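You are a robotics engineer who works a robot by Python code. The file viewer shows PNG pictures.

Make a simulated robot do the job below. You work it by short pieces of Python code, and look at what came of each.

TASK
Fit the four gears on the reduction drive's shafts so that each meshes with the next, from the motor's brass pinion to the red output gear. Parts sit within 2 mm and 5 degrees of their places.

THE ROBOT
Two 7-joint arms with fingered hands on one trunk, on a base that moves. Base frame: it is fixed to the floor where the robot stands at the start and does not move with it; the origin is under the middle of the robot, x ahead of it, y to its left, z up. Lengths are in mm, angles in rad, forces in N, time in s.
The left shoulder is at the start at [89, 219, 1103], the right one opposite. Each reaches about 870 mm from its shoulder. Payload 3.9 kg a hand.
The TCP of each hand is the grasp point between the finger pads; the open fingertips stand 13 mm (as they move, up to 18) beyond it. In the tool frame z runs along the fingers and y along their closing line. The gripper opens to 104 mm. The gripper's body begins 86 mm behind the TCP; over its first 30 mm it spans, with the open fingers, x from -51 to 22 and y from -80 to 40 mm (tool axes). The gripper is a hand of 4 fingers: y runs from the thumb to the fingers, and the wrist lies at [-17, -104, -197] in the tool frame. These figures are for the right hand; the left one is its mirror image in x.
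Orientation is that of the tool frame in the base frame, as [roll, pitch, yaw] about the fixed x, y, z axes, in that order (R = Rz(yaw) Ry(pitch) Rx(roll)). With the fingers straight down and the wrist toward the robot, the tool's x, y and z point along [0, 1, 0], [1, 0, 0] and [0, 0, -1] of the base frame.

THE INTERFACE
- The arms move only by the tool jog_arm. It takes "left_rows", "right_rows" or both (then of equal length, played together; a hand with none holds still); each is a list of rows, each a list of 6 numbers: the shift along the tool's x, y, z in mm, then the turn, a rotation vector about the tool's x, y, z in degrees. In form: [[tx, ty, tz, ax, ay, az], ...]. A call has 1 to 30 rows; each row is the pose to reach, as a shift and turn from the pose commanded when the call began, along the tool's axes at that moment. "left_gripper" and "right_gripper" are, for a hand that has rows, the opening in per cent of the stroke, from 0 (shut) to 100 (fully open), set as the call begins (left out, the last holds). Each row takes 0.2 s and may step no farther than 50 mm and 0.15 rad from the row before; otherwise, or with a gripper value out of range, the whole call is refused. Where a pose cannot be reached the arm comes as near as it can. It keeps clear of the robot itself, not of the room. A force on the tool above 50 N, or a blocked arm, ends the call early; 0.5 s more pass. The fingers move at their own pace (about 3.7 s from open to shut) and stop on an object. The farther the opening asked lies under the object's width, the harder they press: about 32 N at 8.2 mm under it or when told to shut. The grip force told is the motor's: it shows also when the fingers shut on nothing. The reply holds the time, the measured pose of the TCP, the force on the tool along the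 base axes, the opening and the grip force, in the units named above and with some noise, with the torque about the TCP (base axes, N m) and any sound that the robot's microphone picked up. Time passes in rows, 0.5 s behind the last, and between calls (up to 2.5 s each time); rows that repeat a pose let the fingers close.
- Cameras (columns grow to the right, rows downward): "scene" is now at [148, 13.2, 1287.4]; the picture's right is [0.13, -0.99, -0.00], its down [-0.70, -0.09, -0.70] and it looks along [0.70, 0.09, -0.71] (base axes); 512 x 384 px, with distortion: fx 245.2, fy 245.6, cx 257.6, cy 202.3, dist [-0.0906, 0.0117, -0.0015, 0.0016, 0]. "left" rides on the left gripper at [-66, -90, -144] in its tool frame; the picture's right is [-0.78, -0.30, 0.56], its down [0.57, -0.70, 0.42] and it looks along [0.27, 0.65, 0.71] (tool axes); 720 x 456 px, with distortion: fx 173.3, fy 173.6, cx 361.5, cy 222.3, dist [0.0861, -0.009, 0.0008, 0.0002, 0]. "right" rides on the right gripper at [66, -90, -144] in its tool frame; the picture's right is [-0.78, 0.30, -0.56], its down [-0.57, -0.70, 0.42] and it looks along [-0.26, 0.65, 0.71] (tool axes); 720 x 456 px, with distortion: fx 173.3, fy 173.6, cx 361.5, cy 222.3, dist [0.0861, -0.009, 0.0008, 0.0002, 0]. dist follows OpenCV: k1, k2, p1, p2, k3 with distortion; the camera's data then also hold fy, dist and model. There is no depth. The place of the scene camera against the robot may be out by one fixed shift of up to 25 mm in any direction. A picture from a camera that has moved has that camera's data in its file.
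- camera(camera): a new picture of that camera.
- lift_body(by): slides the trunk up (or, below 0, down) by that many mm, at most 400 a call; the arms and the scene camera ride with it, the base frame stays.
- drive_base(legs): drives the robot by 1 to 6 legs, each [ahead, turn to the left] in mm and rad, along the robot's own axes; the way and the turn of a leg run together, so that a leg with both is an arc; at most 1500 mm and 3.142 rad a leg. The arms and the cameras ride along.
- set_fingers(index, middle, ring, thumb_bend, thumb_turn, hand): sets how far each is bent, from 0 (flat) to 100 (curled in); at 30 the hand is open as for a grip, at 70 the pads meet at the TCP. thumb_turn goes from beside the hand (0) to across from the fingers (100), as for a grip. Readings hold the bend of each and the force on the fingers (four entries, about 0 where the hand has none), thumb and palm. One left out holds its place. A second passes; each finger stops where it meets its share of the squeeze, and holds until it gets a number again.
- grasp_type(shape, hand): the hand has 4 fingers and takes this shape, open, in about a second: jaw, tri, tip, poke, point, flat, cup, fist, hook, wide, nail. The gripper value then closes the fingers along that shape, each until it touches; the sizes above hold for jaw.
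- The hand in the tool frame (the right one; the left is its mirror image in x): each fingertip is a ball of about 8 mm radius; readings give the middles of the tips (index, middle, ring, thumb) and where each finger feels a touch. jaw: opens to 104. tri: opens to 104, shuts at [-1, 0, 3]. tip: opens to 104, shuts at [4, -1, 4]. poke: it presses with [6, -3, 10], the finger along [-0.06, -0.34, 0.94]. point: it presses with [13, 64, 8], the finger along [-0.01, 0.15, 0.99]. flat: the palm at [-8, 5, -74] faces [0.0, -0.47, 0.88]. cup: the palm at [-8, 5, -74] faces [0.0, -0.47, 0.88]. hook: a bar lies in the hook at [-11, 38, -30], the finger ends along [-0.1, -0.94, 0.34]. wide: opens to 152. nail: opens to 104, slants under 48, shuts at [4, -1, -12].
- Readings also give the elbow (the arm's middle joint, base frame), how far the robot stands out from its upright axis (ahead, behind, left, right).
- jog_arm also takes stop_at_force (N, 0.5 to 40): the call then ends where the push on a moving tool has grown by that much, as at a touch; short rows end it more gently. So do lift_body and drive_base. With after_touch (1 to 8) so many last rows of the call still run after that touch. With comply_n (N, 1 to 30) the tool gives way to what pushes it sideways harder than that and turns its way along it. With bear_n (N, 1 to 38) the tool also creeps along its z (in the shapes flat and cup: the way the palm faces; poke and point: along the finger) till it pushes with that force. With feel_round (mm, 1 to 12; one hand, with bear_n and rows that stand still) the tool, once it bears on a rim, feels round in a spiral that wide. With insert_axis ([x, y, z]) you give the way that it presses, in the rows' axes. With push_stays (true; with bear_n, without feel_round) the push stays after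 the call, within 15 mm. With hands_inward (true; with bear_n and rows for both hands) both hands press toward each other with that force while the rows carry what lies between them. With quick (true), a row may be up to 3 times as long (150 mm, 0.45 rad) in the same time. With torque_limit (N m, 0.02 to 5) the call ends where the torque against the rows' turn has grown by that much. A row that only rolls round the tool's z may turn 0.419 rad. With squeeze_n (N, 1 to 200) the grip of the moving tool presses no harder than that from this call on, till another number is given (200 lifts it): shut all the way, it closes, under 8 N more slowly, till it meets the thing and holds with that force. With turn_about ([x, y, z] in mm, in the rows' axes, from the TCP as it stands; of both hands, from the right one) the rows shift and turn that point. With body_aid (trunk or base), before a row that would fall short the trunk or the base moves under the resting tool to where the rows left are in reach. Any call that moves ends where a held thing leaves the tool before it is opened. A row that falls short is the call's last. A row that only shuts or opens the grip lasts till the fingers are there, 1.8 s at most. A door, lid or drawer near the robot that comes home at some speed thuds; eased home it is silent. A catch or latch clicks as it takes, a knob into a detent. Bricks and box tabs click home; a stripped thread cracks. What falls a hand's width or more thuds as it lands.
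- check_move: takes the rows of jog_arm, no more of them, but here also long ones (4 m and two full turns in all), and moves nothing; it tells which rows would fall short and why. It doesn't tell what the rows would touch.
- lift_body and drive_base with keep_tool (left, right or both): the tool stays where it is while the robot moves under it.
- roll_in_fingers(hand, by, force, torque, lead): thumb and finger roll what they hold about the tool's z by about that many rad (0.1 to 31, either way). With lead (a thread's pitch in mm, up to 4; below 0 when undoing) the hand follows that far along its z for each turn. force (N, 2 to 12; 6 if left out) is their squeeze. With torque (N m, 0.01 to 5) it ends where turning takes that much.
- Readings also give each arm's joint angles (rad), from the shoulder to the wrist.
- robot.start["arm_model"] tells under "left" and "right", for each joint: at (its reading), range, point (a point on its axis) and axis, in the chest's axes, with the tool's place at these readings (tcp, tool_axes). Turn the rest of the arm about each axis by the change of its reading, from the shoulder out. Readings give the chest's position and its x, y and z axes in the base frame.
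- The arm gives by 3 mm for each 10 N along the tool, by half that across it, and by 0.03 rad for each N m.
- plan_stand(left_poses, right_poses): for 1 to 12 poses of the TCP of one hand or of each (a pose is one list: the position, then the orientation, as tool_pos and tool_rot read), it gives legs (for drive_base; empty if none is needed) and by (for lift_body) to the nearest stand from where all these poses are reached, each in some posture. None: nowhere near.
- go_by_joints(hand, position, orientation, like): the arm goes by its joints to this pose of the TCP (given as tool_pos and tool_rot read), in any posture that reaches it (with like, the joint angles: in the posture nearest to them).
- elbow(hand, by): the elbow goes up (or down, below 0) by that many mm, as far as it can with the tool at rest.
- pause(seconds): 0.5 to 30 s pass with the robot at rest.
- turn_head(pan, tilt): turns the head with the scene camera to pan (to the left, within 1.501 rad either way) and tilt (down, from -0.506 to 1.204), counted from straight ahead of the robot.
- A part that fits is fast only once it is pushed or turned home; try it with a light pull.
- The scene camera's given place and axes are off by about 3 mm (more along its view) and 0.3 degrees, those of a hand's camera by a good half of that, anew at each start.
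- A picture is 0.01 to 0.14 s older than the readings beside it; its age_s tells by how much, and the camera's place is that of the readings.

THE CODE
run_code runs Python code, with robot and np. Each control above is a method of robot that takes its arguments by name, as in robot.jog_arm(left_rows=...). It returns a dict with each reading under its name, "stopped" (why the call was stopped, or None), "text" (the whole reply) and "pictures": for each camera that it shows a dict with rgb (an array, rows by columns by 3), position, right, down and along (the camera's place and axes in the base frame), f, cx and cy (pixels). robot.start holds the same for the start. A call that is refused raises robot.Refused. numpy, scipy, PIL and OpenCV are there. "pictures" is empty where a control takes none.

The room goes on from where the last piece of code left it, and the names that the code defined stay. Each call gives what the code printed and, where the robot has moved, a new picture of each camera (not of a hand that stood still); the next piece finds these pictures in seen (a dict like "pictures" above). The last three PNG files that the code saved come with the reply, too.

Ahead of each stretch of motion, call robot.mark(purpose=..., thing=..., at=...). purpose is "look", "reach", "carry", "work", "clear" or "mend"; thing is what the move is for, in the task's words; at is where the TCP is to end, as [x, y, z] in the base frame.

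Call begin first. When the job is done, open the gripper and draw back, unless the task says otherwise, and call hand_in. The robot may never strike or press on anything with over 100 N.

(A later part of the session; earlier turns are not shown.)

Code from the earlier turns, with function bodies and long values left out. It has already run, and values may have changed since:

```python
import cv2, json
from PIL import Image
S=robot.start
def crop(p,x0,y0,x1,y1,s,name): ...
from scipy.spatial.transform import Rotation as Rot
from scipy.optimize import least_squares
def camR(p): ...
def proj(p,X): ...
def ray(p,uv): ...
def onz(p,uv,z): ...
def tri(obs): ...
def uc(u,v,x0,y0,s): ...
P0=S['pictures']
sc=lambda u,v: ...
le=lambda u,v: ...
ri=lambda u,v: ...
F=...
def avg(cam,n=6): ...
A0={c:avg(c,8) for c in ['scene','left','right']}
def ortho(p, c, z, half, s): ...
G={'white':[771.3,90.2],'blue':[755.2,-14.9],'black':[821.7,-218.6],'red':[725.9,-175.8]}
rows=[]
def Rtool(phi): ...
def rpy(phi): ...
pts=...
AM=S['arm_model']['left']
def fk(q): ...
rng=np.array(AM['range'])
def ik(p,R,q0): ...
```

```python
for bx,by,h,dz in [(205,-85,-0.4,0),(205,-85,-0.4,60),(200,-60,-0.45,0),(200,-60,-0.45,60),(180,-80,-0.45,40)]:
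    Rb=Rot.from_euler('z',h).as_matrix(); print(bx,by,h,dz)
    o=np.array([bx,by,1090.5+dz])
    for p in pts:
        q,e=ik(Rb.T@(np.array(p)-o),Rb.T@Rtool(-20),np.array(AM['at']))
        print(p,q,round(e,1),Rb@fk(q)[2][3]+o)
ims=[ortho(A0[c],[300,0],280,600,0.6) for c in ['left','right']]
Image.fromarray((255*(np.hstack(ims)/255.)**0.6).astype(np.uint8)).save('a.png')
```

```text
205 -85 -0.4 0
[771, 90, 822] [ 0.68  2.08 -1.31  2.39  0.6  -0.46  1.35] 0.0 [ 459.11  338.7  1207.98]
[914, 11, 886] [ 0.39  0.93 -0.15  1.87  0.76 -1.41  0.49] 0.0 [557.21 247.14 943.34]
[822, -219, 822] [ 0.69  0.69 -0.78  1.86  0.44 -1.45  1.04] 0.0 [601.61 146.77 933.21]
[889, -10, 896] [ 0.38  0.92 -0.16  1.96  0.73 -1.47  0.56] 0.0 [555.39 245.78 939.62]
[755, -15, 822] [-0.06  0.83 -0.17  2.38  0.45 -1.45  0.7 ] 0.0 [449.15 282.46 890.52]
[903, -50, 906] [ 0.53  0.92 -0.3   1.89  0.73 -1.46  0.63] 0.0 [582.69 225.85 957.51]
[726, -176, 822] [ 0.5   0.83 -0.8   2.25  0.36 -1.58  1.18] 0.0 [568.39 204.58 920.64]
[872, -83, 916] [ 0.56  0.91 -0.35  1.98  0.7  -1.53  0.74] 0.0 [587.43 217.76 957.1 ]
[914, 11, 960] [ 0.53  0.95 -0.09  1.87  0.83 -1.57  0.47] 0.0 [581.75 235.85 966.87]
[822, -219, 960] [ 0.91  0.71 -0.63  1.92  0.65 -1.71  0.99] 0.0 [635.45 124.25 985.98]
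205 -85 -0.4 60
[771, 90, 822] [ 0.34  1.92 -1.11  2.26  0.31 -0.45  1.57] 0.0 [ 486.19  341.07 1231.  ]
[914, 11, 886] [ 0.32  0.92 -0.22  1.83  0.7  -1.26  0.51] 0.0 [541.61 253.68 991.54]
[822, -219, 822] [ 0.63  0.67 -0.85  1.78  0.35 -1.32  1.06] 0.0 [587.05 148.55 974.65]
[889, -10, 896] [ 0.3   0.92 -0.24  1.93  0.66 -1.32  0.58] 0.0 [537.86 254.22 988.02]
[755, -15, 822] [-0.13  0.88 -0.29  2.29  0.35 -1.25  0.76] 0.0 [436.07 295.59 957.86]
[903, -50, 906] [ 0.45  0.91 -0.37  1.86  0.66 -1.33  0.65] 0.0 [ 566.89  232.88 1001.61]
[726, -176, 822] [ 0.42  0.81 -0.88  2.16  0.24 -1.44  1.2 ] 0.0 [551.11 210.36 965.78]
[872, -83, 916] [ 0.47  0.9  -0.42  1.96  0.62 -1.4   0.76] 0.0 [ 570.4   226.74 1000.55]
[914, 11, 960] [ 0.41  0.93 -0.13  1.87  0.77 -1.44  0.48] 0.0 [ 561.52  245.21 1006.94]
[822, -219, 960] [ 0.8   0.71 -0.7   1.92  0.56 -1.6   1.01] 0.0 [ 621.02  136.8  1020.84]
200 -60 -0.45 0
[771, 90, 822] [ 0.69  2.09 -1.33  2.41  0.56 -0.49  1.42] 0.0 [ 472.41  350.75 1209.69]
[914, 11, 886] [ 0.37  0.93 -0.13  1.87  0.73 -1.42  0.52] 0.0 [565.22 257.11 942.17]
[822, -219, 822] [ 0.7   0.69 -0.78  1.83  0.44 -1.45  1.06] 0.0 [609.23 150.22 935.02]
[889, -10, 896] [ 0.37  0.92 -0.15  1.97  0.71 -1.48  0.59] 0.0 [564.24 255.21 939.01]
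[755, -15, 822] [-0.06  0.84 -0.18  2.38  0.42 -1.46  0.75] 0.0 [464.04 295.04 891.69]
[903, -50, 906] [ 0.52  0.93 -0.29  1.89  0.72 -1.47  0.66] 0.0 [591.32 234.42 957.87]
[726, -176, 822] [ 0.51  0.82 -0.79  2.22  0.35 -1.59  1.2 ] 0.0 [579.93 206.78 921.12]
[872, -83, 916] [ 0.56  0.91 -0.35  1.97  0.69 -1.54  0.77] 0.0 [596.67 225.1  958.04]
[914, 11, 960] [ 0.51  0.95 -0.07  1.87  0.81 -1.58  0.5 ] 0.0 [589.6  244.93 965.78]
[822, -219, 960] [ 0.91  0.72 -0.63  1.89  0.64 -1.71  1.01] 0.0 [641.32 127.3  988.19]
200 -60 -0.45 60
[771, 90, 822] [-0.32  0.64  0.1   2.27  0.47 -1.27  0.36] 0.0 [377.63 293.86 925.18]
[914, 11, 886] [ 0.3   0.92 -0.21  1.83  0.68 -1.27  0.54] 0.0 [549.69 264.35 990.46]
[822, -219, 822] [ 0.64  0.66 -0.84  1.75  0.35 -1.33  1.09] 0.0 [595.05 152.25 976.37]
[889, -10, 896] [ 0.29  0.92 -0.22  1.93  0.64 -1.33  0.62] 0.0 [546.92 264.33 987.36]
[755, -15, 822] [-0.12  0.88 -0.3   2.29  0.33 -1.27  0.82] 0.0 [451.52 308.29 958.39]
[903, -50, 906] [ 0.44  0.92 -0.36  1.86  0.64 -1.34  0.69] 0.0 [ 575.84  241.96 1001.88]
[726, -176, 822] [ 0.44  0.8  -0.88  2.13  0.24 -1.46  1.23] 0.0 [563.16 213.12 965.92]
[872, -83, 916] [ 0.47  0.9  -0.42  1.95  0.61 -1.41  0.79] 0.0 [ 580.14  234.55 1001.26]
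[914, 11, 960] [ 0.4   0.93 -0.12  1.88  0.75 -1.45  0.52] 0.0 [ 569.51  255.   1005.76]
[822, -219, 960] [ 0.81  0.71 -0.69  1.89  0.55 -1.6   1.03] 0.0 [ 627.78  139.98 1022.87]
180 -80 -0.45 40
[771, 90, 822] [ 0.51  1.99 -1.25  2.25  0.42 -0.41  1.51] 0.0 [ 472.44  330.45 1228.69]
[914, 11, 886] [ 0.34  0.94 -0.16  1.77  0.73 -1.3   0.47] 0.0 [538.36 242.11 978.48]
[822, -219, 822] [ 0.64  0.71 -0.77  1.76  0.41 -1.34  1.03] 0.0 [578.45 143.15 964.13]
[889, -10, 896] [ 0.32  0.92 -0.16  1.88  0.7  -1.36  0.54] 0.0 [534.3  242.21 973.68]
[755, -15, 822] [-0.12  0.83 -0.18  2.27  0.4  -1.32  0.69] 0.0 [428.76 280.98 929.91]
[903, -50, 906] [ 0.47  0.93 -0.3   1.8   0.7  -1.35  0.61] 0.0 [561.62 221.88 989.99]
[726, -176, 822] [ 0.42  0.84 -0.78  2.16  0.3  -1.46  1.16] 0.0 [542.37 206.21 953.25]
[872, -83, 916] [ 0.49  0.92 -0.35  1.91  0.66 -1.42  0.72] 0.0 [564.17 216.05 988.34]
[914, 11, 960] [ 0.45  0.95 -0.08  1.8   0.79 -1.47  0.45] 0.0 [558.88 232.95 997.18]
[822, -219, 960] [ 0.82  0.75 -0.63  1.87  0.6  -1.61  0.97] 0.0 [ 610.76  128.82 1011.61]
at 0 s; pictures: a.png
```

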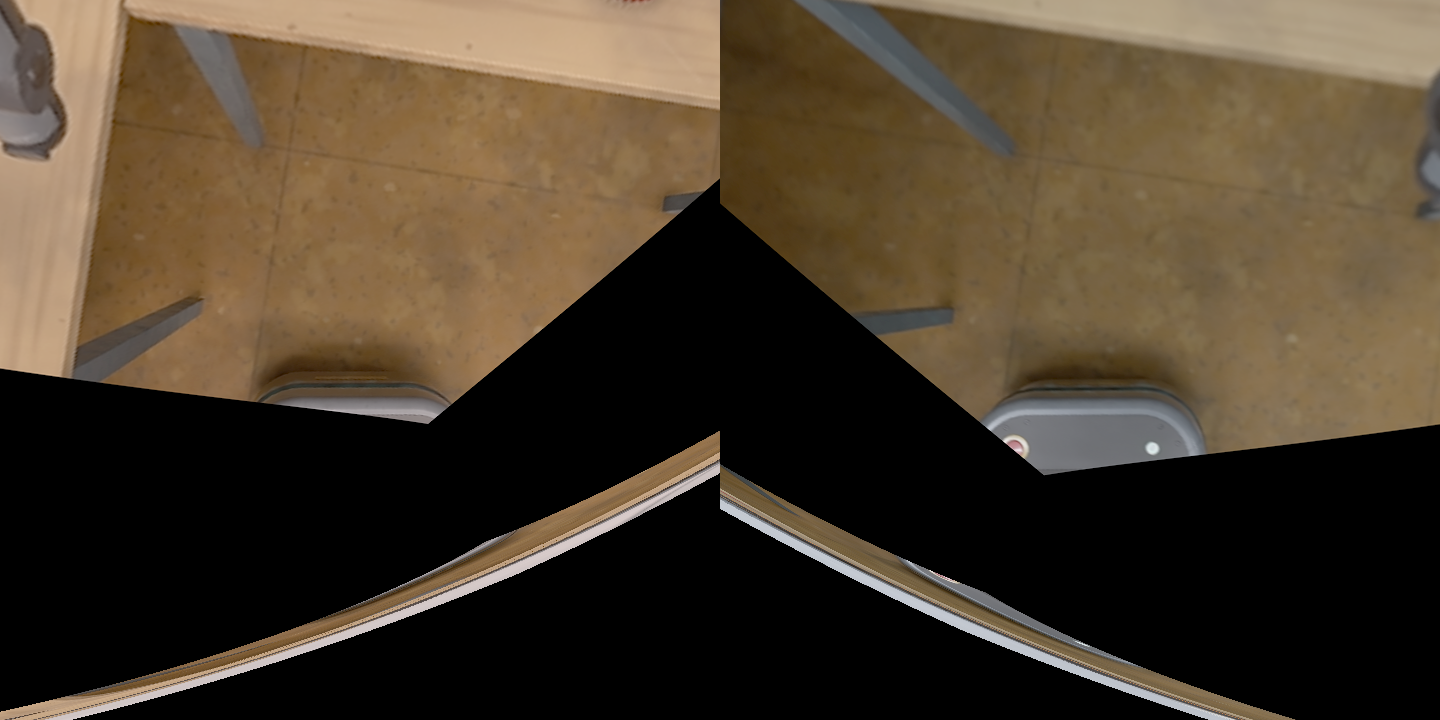

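```python
robot.mark(purpose='reach',thing='white gear',at=[771,90,822])
r=robot.drive_base(legs=[[60,-0.38],[145,0]])
print(r['text'])
A1={c:avg(c,6) for c in ['scene','left','right']}
```

```text
time_s: 2.9
left_tool_pos: [796.1, -138.6, 1142.7]
left_tool_rot: [-3.139, 0.0, 1.192]
left_wrist_force: [0.2, -0.8, -0.4]
left_moment: [0.01, 0.05, -0.01]
left_grip_width: 103.8
left_gripper_force: 0.1
left_shape: jaw
left_bend: [30.0, 30.0, 30.0, 30.0, 98.0]
left_finger forces: [0.0, 0.0, 0.1, 0.0, 0.0, 0.0]
left_fingertips: [[-11.7, 59.1, 3.5], [10.8, 59.6, 3.7], [35.5, 59.6, 0.3], [0.1, -59.8, 1.4]]
left_joint angles: [1.204, 0.777, -0.379, 1.883, 0.948, -2.011, 0.867]
left_elbow: [645.4, 139.6, 1076.5]
right_tool_pos: [585.2, -455.5, 1167.9]
right_tool_rot: [-3.14, -0.001, 1.192]
right_wrist_force: [-0.1, -0.2, 0.0]
right_moment: [0.01, 0.03, -0.01]
right_grip_width: 103.9
right_gripper_force: 0.0
right_shape: jaw
right_bend: [30.0, 30.0, 30.0, 30.0, 98.0]
right_finger forces: [0.1, 0.0, 0.0, 0.0, 0.0, 0.0]
right_fingertips: [[12.1, 59.7, 3.1], [-11.1, 59.6, 3.6], [-35.4, 60.1, 0.3], [0.4, -60.4, 1.3]]
right_joint angles: [1.183, 1.302, -0.347, 2.133, 1.438, -1.85, 0.984]
right_elbow: [256.5, -579.9, 1138.7]
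trunk travel left (down, up): [-543.0, 397.0]
robot x, y, heading: [194.0, -65.6, -0.381]
stands out: [665.0, 243.0, 434.0, 534.0]
chest position: [194.8, -65.8, 1090.3]
chest axes: [[0.929, -0.3702, -0.0018], [0.3702, 0.929, 0.0001], [0.0016, -0.0008, 1.0]]
head pan, tilt: [0.134, 0.791]
at 3 s; pictures: scene, right, left
```

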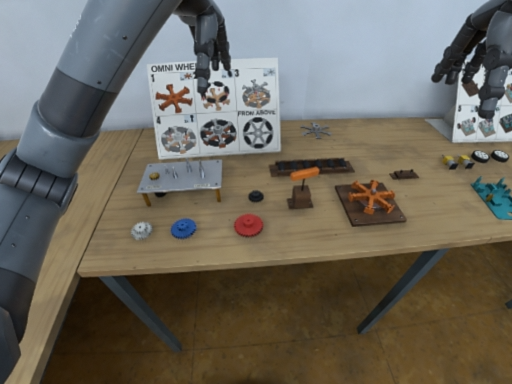

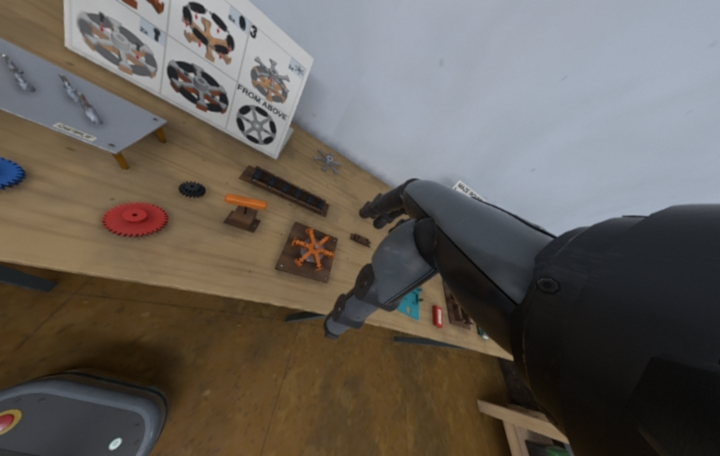

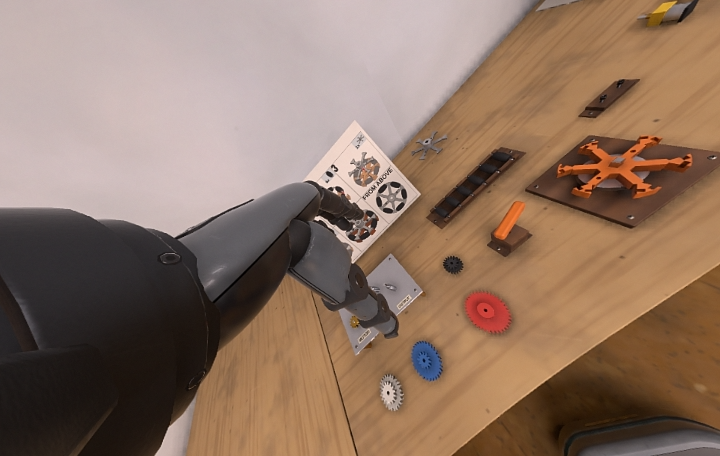

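```python
from scipy.interpolate import PchipInterpolator, BSpline
last=r
def pose(r=None):
    r=r or last
    return np.array(r['left_tool_pos'],float),Rot.from_euler('xyz',r['left_tool_rot']).as_matrix()
def show(r):
    for k in ['stopped','time_s','left_tool_pos','left_tool_rot','left_wrist_force','left_moment','left_grip_width','left_gripper_force','left_bend','left_finger forces','left_fingertips','left_joint angles','left_elbow','chest position']:
        print(k,r.get(k))
    for l in r['text'].split('\n'):
        if l.split(':')[0] not in S: print('>>',l)
def rows_to(ctrl,R1=None,speed=150,n=None,p0=None,R0=None):
    pm,Rm=pose()
    p0=pm if p0 is None else np.array(p0,float); R0=Rm if R0 is None else R0
    C=np.vstack([p0]+[np.array(c,float) for c in ctrl]); k=min(2,len(C)-1)
    t=np.r_[[0]*k,np.linspace(0,1,len(C)-k+1),[1]*k]
    Q=BSpline(t,C,k)(np.linspace(0,1,400)); s=np.r_[0,np.cumsum(np.linalg.norm(np.diff(Q,axis=0),axis=1))]
    if n is None: n=int(np.clip(np.ceil(s[-1]/speed/0.2*1.3),3,30))
    u=np.arange(1,n+1)/n; u=0.35*u+0.65*(3*u*u-2*u**3)
    W=np.stack([np.interp(u*s[-1],s,Q[:,i]) for i in range(3)],1)
    rv=np.zeros(3) if R1 is None else np.degrees(Rot.from_matrix(R0.T@R1).as_rotvec())
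    return [np.r_[R0.T@(w-p0),rv*a].tolist() for w,a in zip(W,u)]
def go(ctrl,R1=None,speed=150,n=None,hold=0,**kw):
    global last
    rows=rows_to(ctrl,R1,speed,n); rows+= [rows[-1]]*hold
    last=robot.jog_arm(left_rows=rows,**kw); return last
PHI=-22; RT=Rtool(PHI)
c=robot.check_move(left_rows=rows_to([[771,90,1080],[771,90,822]],RT)); print(c['text'])
robot.mark(purpose='reach',thing='white gear',at=[771,90,822])
last=robot.grasp_type(shape='tri',hand='left')
print(last['left_fingertips'])
show(go([[771,80,1080],[771,90,960]],RT,left_gripper=56))
A2={c:avg(c,6) for c in ['scene','left','right']}
crop(A2['left'],320,110,500,230,7,'a.png')
```

```text
every row is in reach
left fingertips at the last pose, as now bent (base frame): [[820.0, 57.0, 820.0], [830.0, 78.0, 819.0], [839.0, 101.0, 823.0], [714.0, 113.0, 821.0]]
[[-11.7, 59.1, 3.5], [10.8, 59.6, 3.7], [29.4, -7.9, -52.0], [0.1, -59.8, 1.4]]
stopped None
time_s 7.0
left_tool_pos [771.0, 90.5, 959.7]
left_tool_rot [-3.141, 0.0, 1.192]
left_wrist_force [0.1, 0.1, -0.4]
left_moment [0.0, -0.01, 0.03]
left_grip_width 57.1
left_gripper_force 0.1
left_bend [48.0, 48.0, 95.0, 48.0, 100.0]
left_finger forces [0.1, 0.0, 0.1, 0.0, 0.0, 0.0]
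left_fingertips [[-9.5, 36.6, 4.0], [12.0, 35.6, 4.5], [30.0, -7.5, -53.8], [-0.5, -38.0, 3.0]]
left_joint angles [-0.044, 1.178, 0.312, 2.358, 1.073, -1.503, 0.6]
left_elbow [458.7, 362.1, 989.3]
chest position [192.8, -65.2, 1089.8]
>> left joints allow a turn about the tool's z of: [3.665, -2.094]
at 7 s; pictures: scene, left, a.png
```

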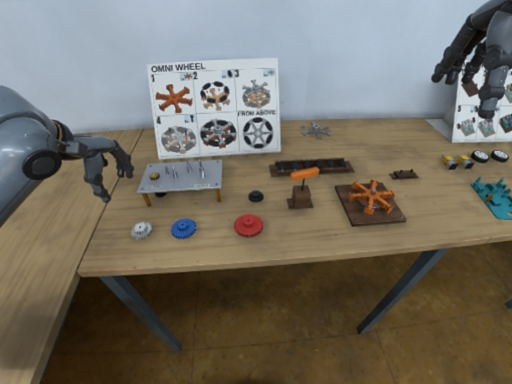

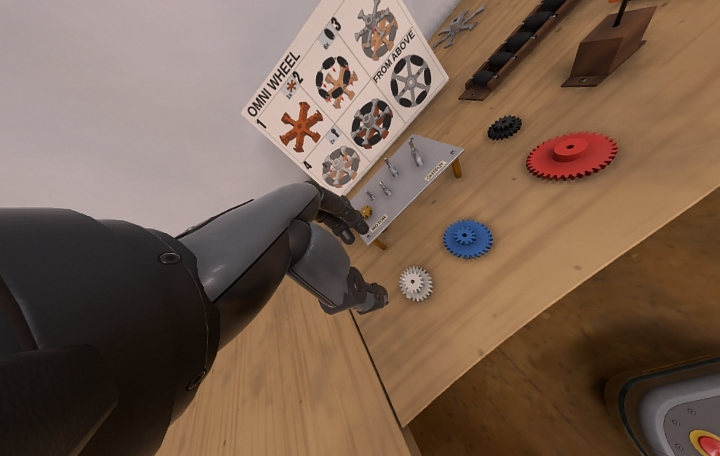

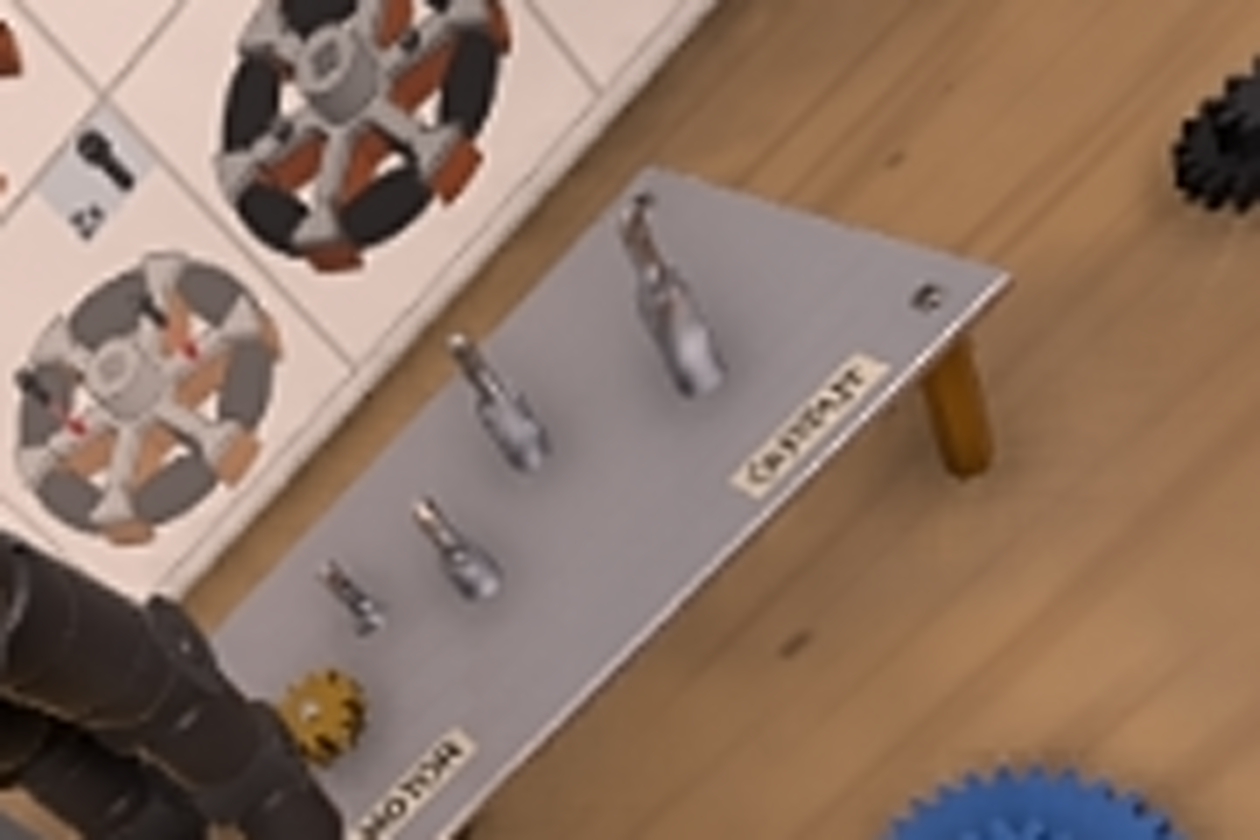

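```python
def ticks(im,half,s,step=10):
    im=np.ascontiguousarray(im); c=half*s
    for t in np.arange(-(half//step)*step,half+1,step):
        a=int(c+t*s); L=18 if t==0 else 9
        cv2.line(im,(a,0),(a,L),(255,255,0)); cv2.line(im,(0,a),(L,a),(255,255,0))
    return im
def gam(im,g): return (255*(np.clip(im,0,255)/255.)**g).astype(np.uint8)
rows=[]
for A in [A1,A2]:
    rows.append(np.hstack([ticks(gam(ortho(A['left'],c,810,45,5),0.5 if k=='black' else 0.9),45,5) for k,c in G.items()]))
Image.fromarray(np.vstack(rows)).save('a.png')
crop(A2['left'],385,205,505,310,10,'b.png')
crop(gam(A2['left']['rgb'],0.7),480,105,630,190,9,'c.png')
```

```text
at 7 s; pictures: a.png, b.png, c.png
```

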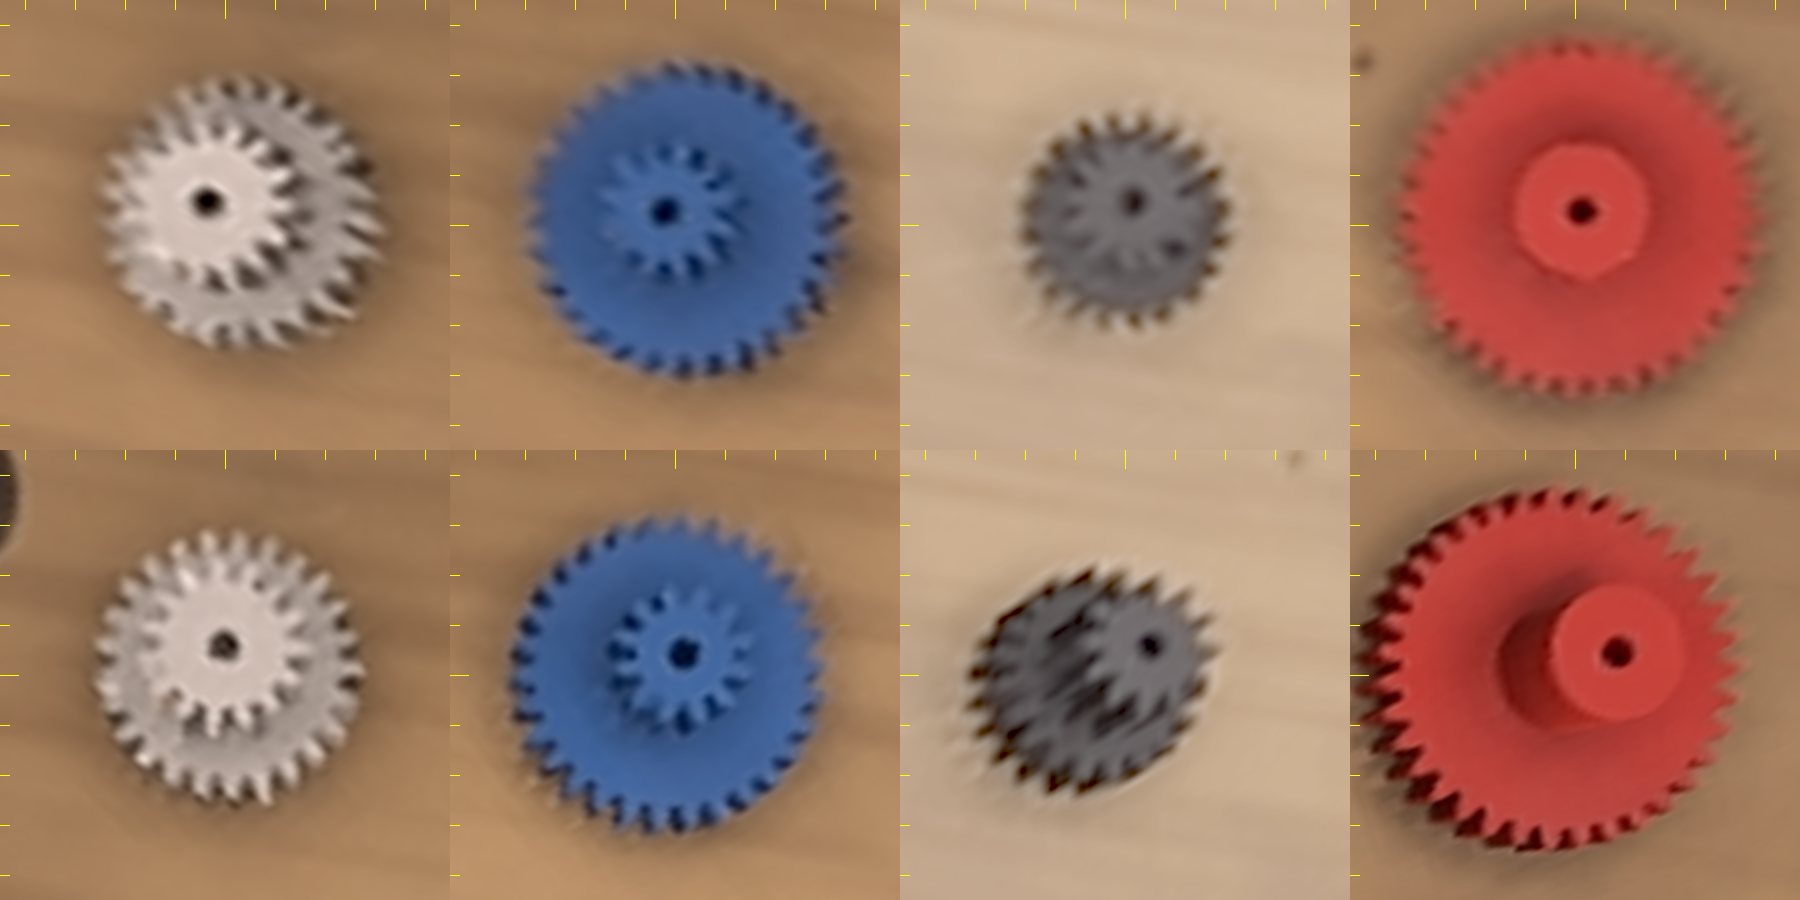

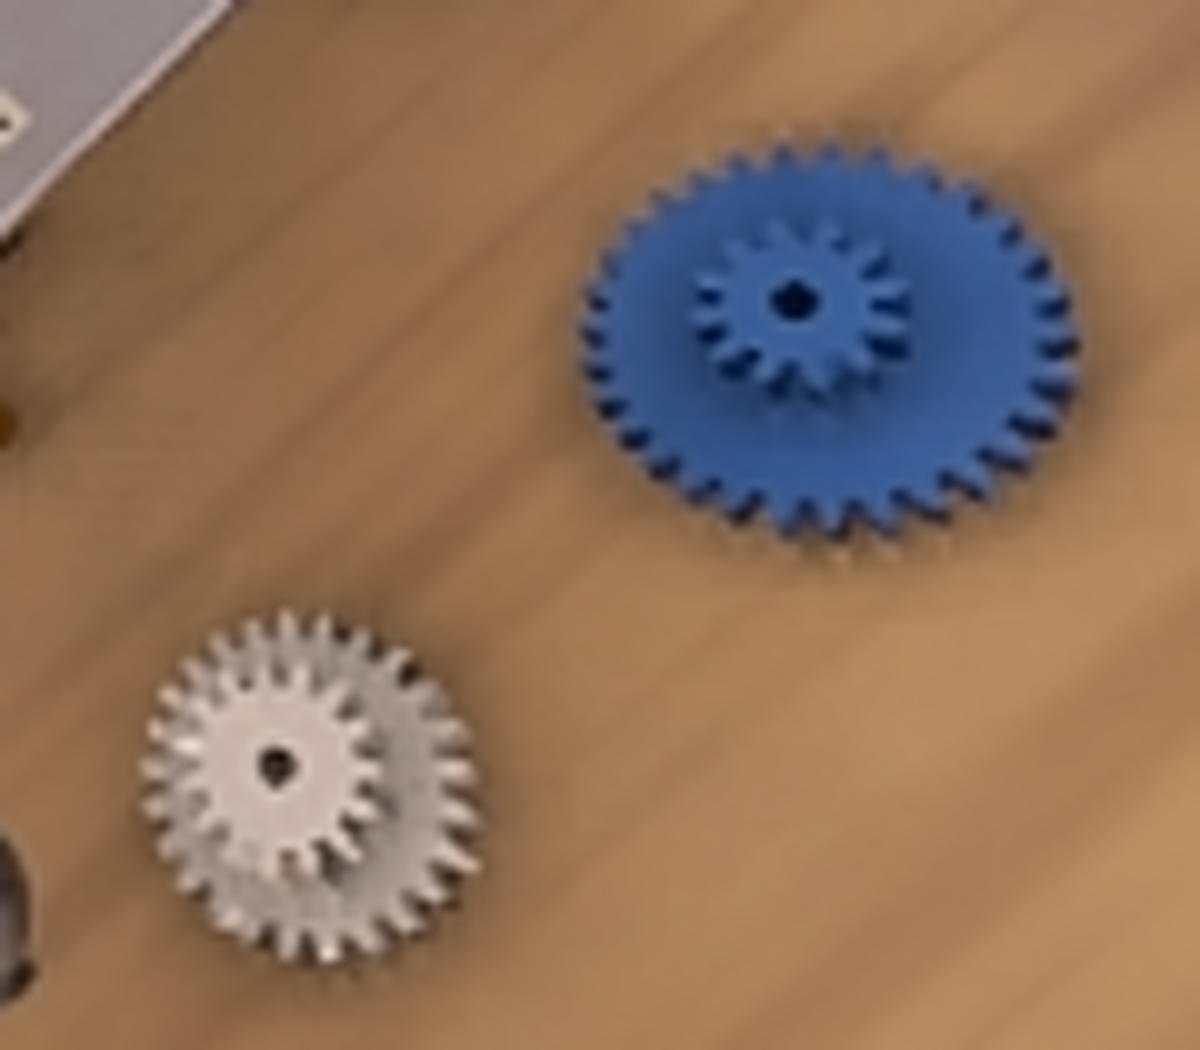

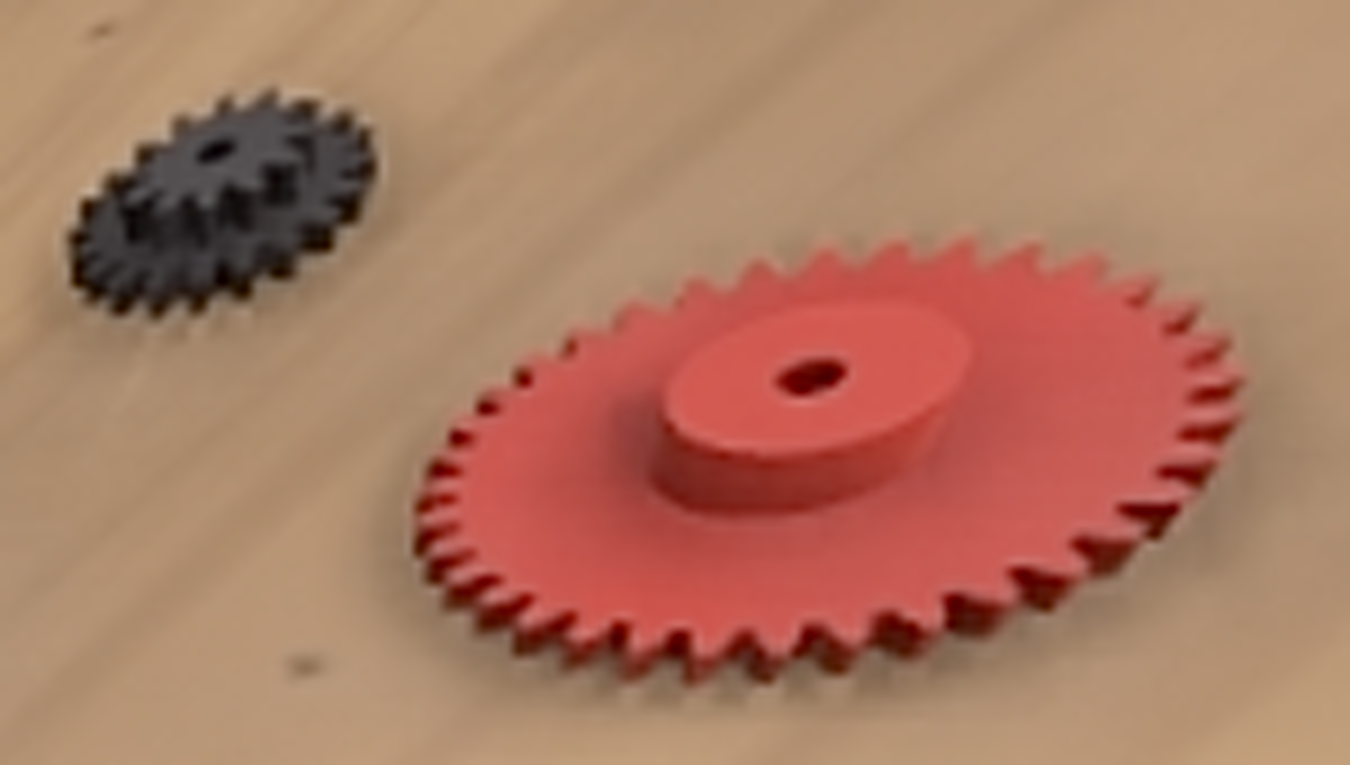

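```python
from scipy.ndimage import gaussian_filter
SPEC={'white':(24,14),'black':(20,12),'blue':(30,12),'red':(34,0),'motor':(12,None)}
def prof(N,ph,r0=13.):
    if N==0:
        a=np.linspace(0,2*np.pi,48,endpoint=False); return np.stack([r0*np.cos(a),r0*np.sin(a)],1)
    r=np.array([N-2.5,N,N+1.9,N+1.9,N,N-2.5]); w=np.array([-1.75,-1.35,-.55,.55,1.35,1.75])
    a=(ph+2*np.pi*np.arange(N)[:,None]/N+(w/r)[None]).ravel(); r=np.tile(r,N)
    return np.stack([r*np.cos(a),r*np.sin(a)],1)
SS=6
def drawgear(L,p,box,name,c,Rg,ph1,ph2,h1,h2,base=0):
    # c = centre of the gear's bottom face
    def px(xy,z):
        X=np.c_[xy,np.full(len(xy),z)]@Rg.T+c
        return np.round(((proj(p,X)-box[:2]+0.5)*SS-0.5)*16).astype(np.int32)
    def prism(xy,z0,z1,ls,lt):
        a=px(xy,z0);b=px(xy,z1)
        Q=np.stack([a,np.roll(a,-1,0),np.roll(b,-1,0),b],1)
        for q in Q: cv2.fillConvexPoly(L,q,ls,8,4)
        cv2.fillPoly(L,[b],lt,8,4)
    N1,N2=SPEC[name]
    prism(prof(N1,ph1),0,h1,base+1,base+2)
    if N2 is not None:
        rr=(N2 or 12)
        cv2.fillPoly(L,[px(prof(0,0,min(rr+5,N1-3)),h1)],base+6,8,4)
        prism(prof(N2,ph2),h1,h2,base+3,base+4)
        cv2.fillPoly(L,[px(prof(0,0,3.1),h2)],base+5,8,4)
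    else: cv2.fillPoly(L,[px(prof(0,0,2),h1+1)],base+5,8,4)
def getbox(p,c,rad,h=20,m=3):
    xy=prof(0,0,rad); uv=np.vstack([proj(p,np.c_[xy,np.full(48,z)]+c) for z in (0,h)])
    b=np.r_[np.floor(uv.min(0))-m,np.ceil(uv.max(0))+m].astype(int)
    H,W=p['rgb'].shape[:2]; return np.clip(b,0,[W,H,W,H])
def resid(p,box,L,w,sig=0.55,full=False):
    H,W=box[3]-box[1],box[2]-box[0]
    B=[gaussian_filter((L==k).reshape(H,SS,W,SS).mean((1,3)),sig) for k in range(L.max()+1)]
    yy,xx=np.mgrid[0:H,0:W]; xx=xx/W-.5; yy=yy/H-.5
    B+= [B[0]*xx,B[0]*yy,B[0]*gaussian_filter(1-B[0],W/14)]
    B=np.stack(B,-1).reshape(H*W,-1); I=p['rgb'][box[1]:box[3],box[0]:box[2]].reshape(-1,3).astype(float)
    ww=w.reshape(-1,1); co=np.linalg.solve((B*ww).T@(B*ww)+1e-4*np.eye(B.shape[1]),(B*ww).T@(I*ww))
    if full: return I.reshape(H,W,3),(B@co).reshape(H,W,3)
    return ((B@co-I)*ww).ravel()
def gn(f,x,st,it=8):
    x=np.array(x,float); st=np.array(st,float); idx=np.where(st>0)[0]; r=f(x)
    for i in range(it):
        J=np.stack([(f(x+np.eye(len(x))[j]*st[j])-f(x-np.eye(len(x))[j]*st[j]))/2 for j in idx],1)
        d=-np.linalg.lstsq(J,r,rcond=None)[0]; ok=False
        for a in (1,.5,.2):
            y=x.copy(); y[idx]+=a*d*st[idx]; r2=f(y)
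            if r2@r2<r@r: x,r,ok=y,r2,True; break
        if not ok or np.abs(d).max()<0.03: break
    return x,np.sqrt(np.mean(r*r))
def fitgear(p,name,x0,st,maskfn=None,scan=True,sig=0.55):
    # x: cx,cy,zbottom,ph1,ph2,h1,h2,tiltx,tilty
    x0=np.array(x0,float); N1,N2=SPEC[name]
    box=getbox(p,x0[:3],N1+4); H,W=box[3]-box[1],box[2]-box[0]
    w=np.ones((H,W)) if maskfn is None else maskfn[box[1]:box[3],box[0]:box[2]].astype(float)
    def f(x,full=False):
        L=np.zeros((H*SS,W*SS),np.uint8)
        drawgear(L,p,box,name,x[:3],Rot.from_rotvec([x[7],x[8],0]).as_matrix(),x[3],x[4],x[5],x[6])
        return resid(p,box,L,w,sig,full)
    x=x0
    if scan:
        for rep in range(2):
            x,_=gn(f,x,[.5,.5,0,0,0,0,0,0,0],4)
            for j,N in ((3,N1),(4,N2)):
                if not N: continue
                c=[]
                for a in np.arange(8)*2*np.pi/N/8:
                    y=x.copy();y[j]=a;c.append((np.sum(f(y)**2),a))
                x[j]=min(c)[1]
    st=np.array(st,float)
    if not N2: st[4]=0
    x,e=gn(f,x,st,12)
    I,M=f(x,True); vis=np.vstack([I,M*w[...,None]]); s=420/W
    return x,e,cv2.resize(gam(vis,0.7),None,fx=s,fy=s,interpolation=cv2.INTER_CUBIC)
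def hcat(vs,name):
    H=max(v.shape[0] for v in vs); Image.fromarray(np.hstack([np.pad(v,((0,H-v.shape[0]),(0,0),(0,0))) for v in vs])).save(name)
import time;t0=time.time()
FG={};vs=[]
for k,c in G.items():
    x,e,v=fitgear(A2['left'],k,[c[0]+1,c[1]+1,802,0,0,8,18,0,0],[.3,.3,.3,.01,.02,.3,.3,0,0])
    FG[k]=x;vs.append(v);print(k,x[:3],np.degrees(x[3:5]),x[5:7],round(e,2))
hcat(vs,'a.png');print(time.time()-t0)
def blob(p,X,rad=5.5):
    # dark hole centre near the world point X
    s=10; im=ortho(p,X[:2],X[2],8,s).astype(float).sum(2); im=gaussian_filter(im,4)
    g=(np.arange(16*s)+.5)/s-8; U,V=np.meshgrid(g,g)
    i=np.argmin(im+1e4*(np.hypot(U,V)>4)); u,v=U.ravel()[i],V.ravel()[i]
    for it in range(3):
        d=np.hypot(U-u,V-v); bg=np.median(im[(d>4.5)&(d<6.5)]); w=np.clip(bg-im-0.15*(bg-im[d<3].min()),0,None)*(d<rad)
        u,v=(w*U).sum()/w.sum(),(w*V).sum()/w.sum()
    return proj(p,[X[0]-v,X[1]-u,X[2]])[0]
for k,c in G.items():
    X=np.array([c[0]+1,c[1],820.])
    print(k,*tri([(A['left'],blob(A['left'],X)) for A in (A0,A1,A2)]))
```

```text
white [771.54  88.96 798.06] [ 0.72 15.22] [13.12 24.85] 14.55
blue [756.7  -14.6  799.79] [ 7.63 13.65] [ 7.92 18.08] 7.76
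black [ 822.52 -214.99  801.28] [ 7.15 25.21] [ 7.36 17.41] 8.34
red [ 726.68 -171.49  802.51] [9.14 0.  ] [ 7.98 22.96] 9.51
3.289905548095703
white [774.48  89.95 816.26] [[-0.05, -0.11], [0.11, -0.03], [0.0, 0.21]]
blue [756.98 -15.17 816.05] [[-0.19, -0.06], [0.04, -0.07], [0.31, 0.1]]
black [ 824.97 -220.04  814.49] [[-0.34, 0.22], [0.07, -0.08], [0.25, -0.28]]
red [ 727.99 -177.34  818.99] [[-0.48, 0.2], [0.03, -0.16], [0.69, -0.32]]
at 7 s; pictures: a.png
```

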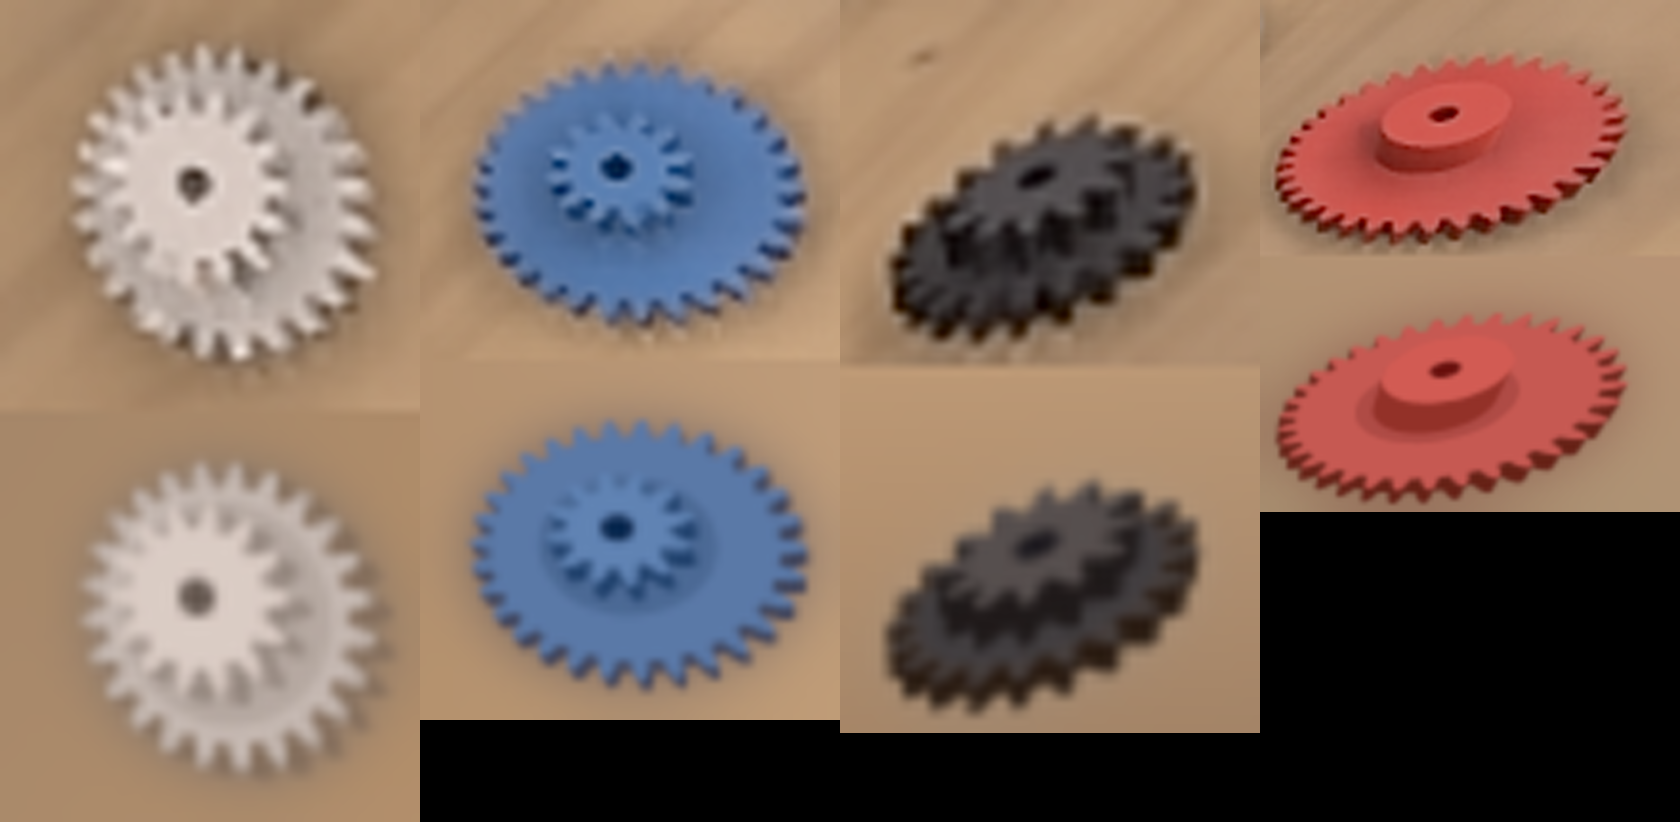

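```python
show(go([[772.5,89.5,848]],RT,speed=110,left_gripper=41))
A3={c:avg(c,6) for c in ['scene','left']}
crop(gam(A3['left']['rgb'],0.8),310,190,450,330,7,'a.png')
crop(A3['scene'],90,170,230,260,8,'b.png')
```

```text
stopped None
time_s 8.9
left_tool_pos [773.2, 89.7, 847.4]
left_tool_rot [3.141, 0.0, 1.184]
left_wrist_force [0.3, 0.6, -0.6]
left_moment [0.01, 0.03, 0.02]
left_grip_width 42.0
left_gripper_force 0.1
left_bend [53.0, 54.0, 95.0, 54.0, 100.0]
left_finger forces [0.1, 0.0, 0.0, 0.1, 0.1, 0.0]
left_fingertips [[-9.9, 28.9, 4.1], [10.9, 29.4, 4.6], [30.0, -7.5, -53.8], [0.2, -29.8, 2.6]]
left_joint angles [-0.197, 1.066, 0.103, 2.321, 0.798, -1.271, 0.562]
left_elbow [421.8, 357.7, 953.7]
chest position [192.7, -65.2, 1089.8]
>> left joints allow a turn about the tool's z of: [3.665, -2.094]
at 9 s; pictures: scene, left, a.png, b.png
```

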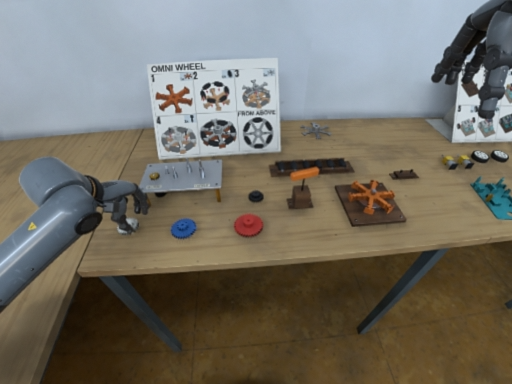

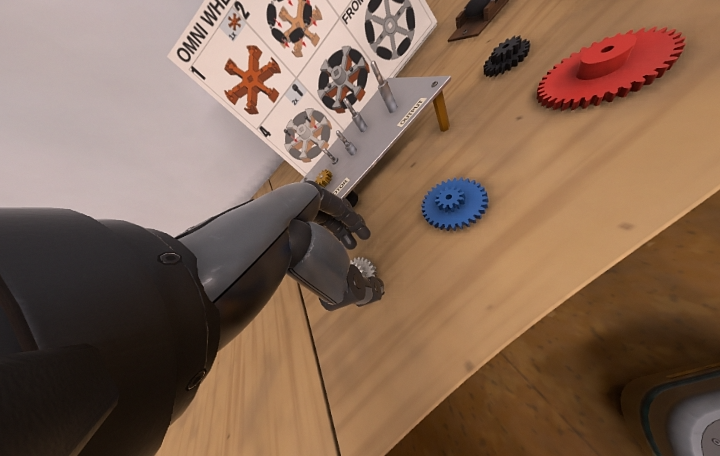

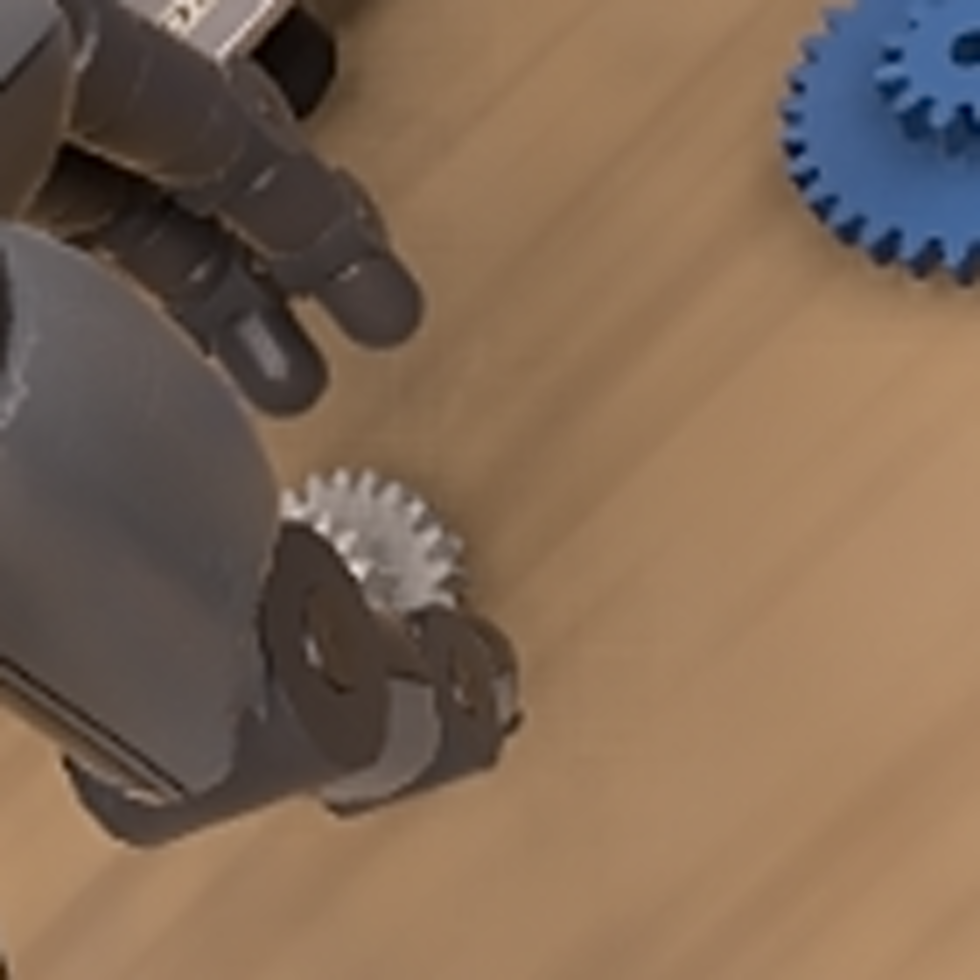

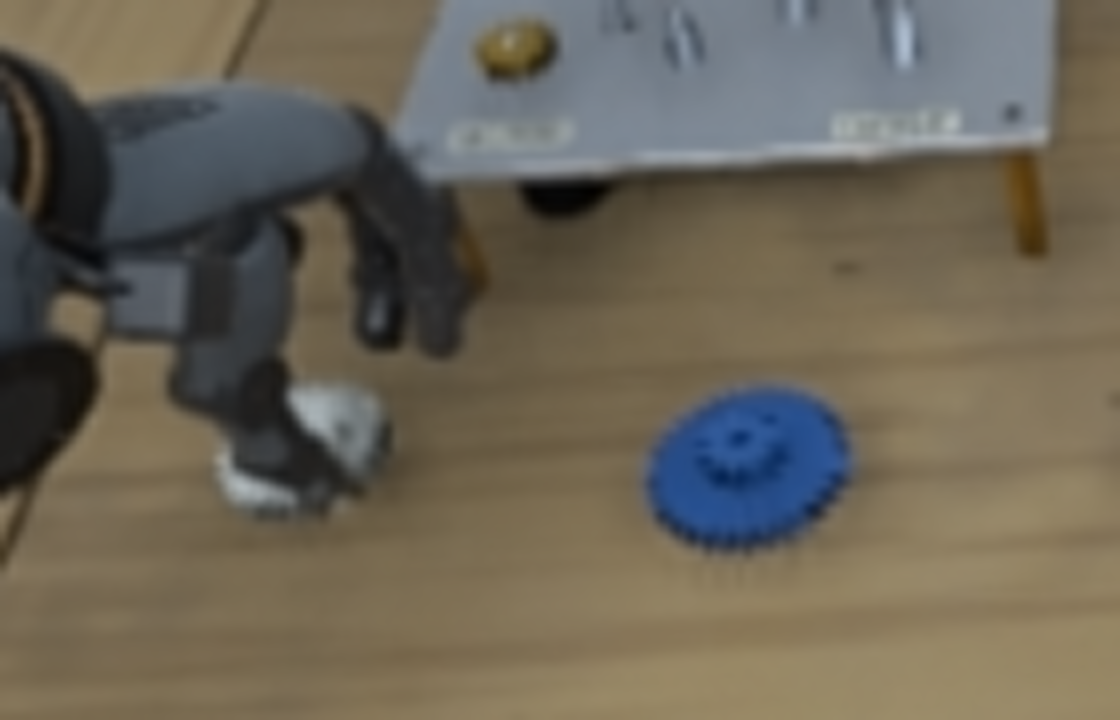

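```python
crop(A3['left'],300,50,460,200,8,'a.png')
crop(A1['left'],330,245,430,360,10,'b.png')
def tab(p,c,z,hx,hy,s):
    U,V=np.meshgrid((np.arange(int(2*hy*s))+.5)/s-hy,(np.arange(int(2*hx*s))+.5)/s-hx)
    uv=proj(p,np.stack([c[0]-V.ravel(),c[1]-U.ravel(),np.full(U.size,z)],1)).astype(np.float32)
    return np.clip(cv2.remap(p['rgb'].astype(np.float32),uv[:,0].reshape(U.shape),uv[:,1].reshape(U.shape),cv2.INTER_CUBIC),0,255).astype(np.uint8)
T=[tab(A['left'],[800,-50],799,200,280,1.6) for A in (A0,A1,A2,A3)]
Image.fromarray(np.vstack([np.hstack(T[:2]),np.hstack(T[2:])])).save('c.png')
p,R=pose(); print(R.T@(A3['left']['position']-p)); print(np.round(camR(A3['left'])@R,4).tolist())
```

```text
[ -66.25  -89.65 -145.05]
[[-0.7751, -0.2972, 0.5576], [0.5737, -0.7008, 0.424], [0.2648, 0.6485, 0.7137]]
at 9 s; pictures: a.png, b.png, c.png
```

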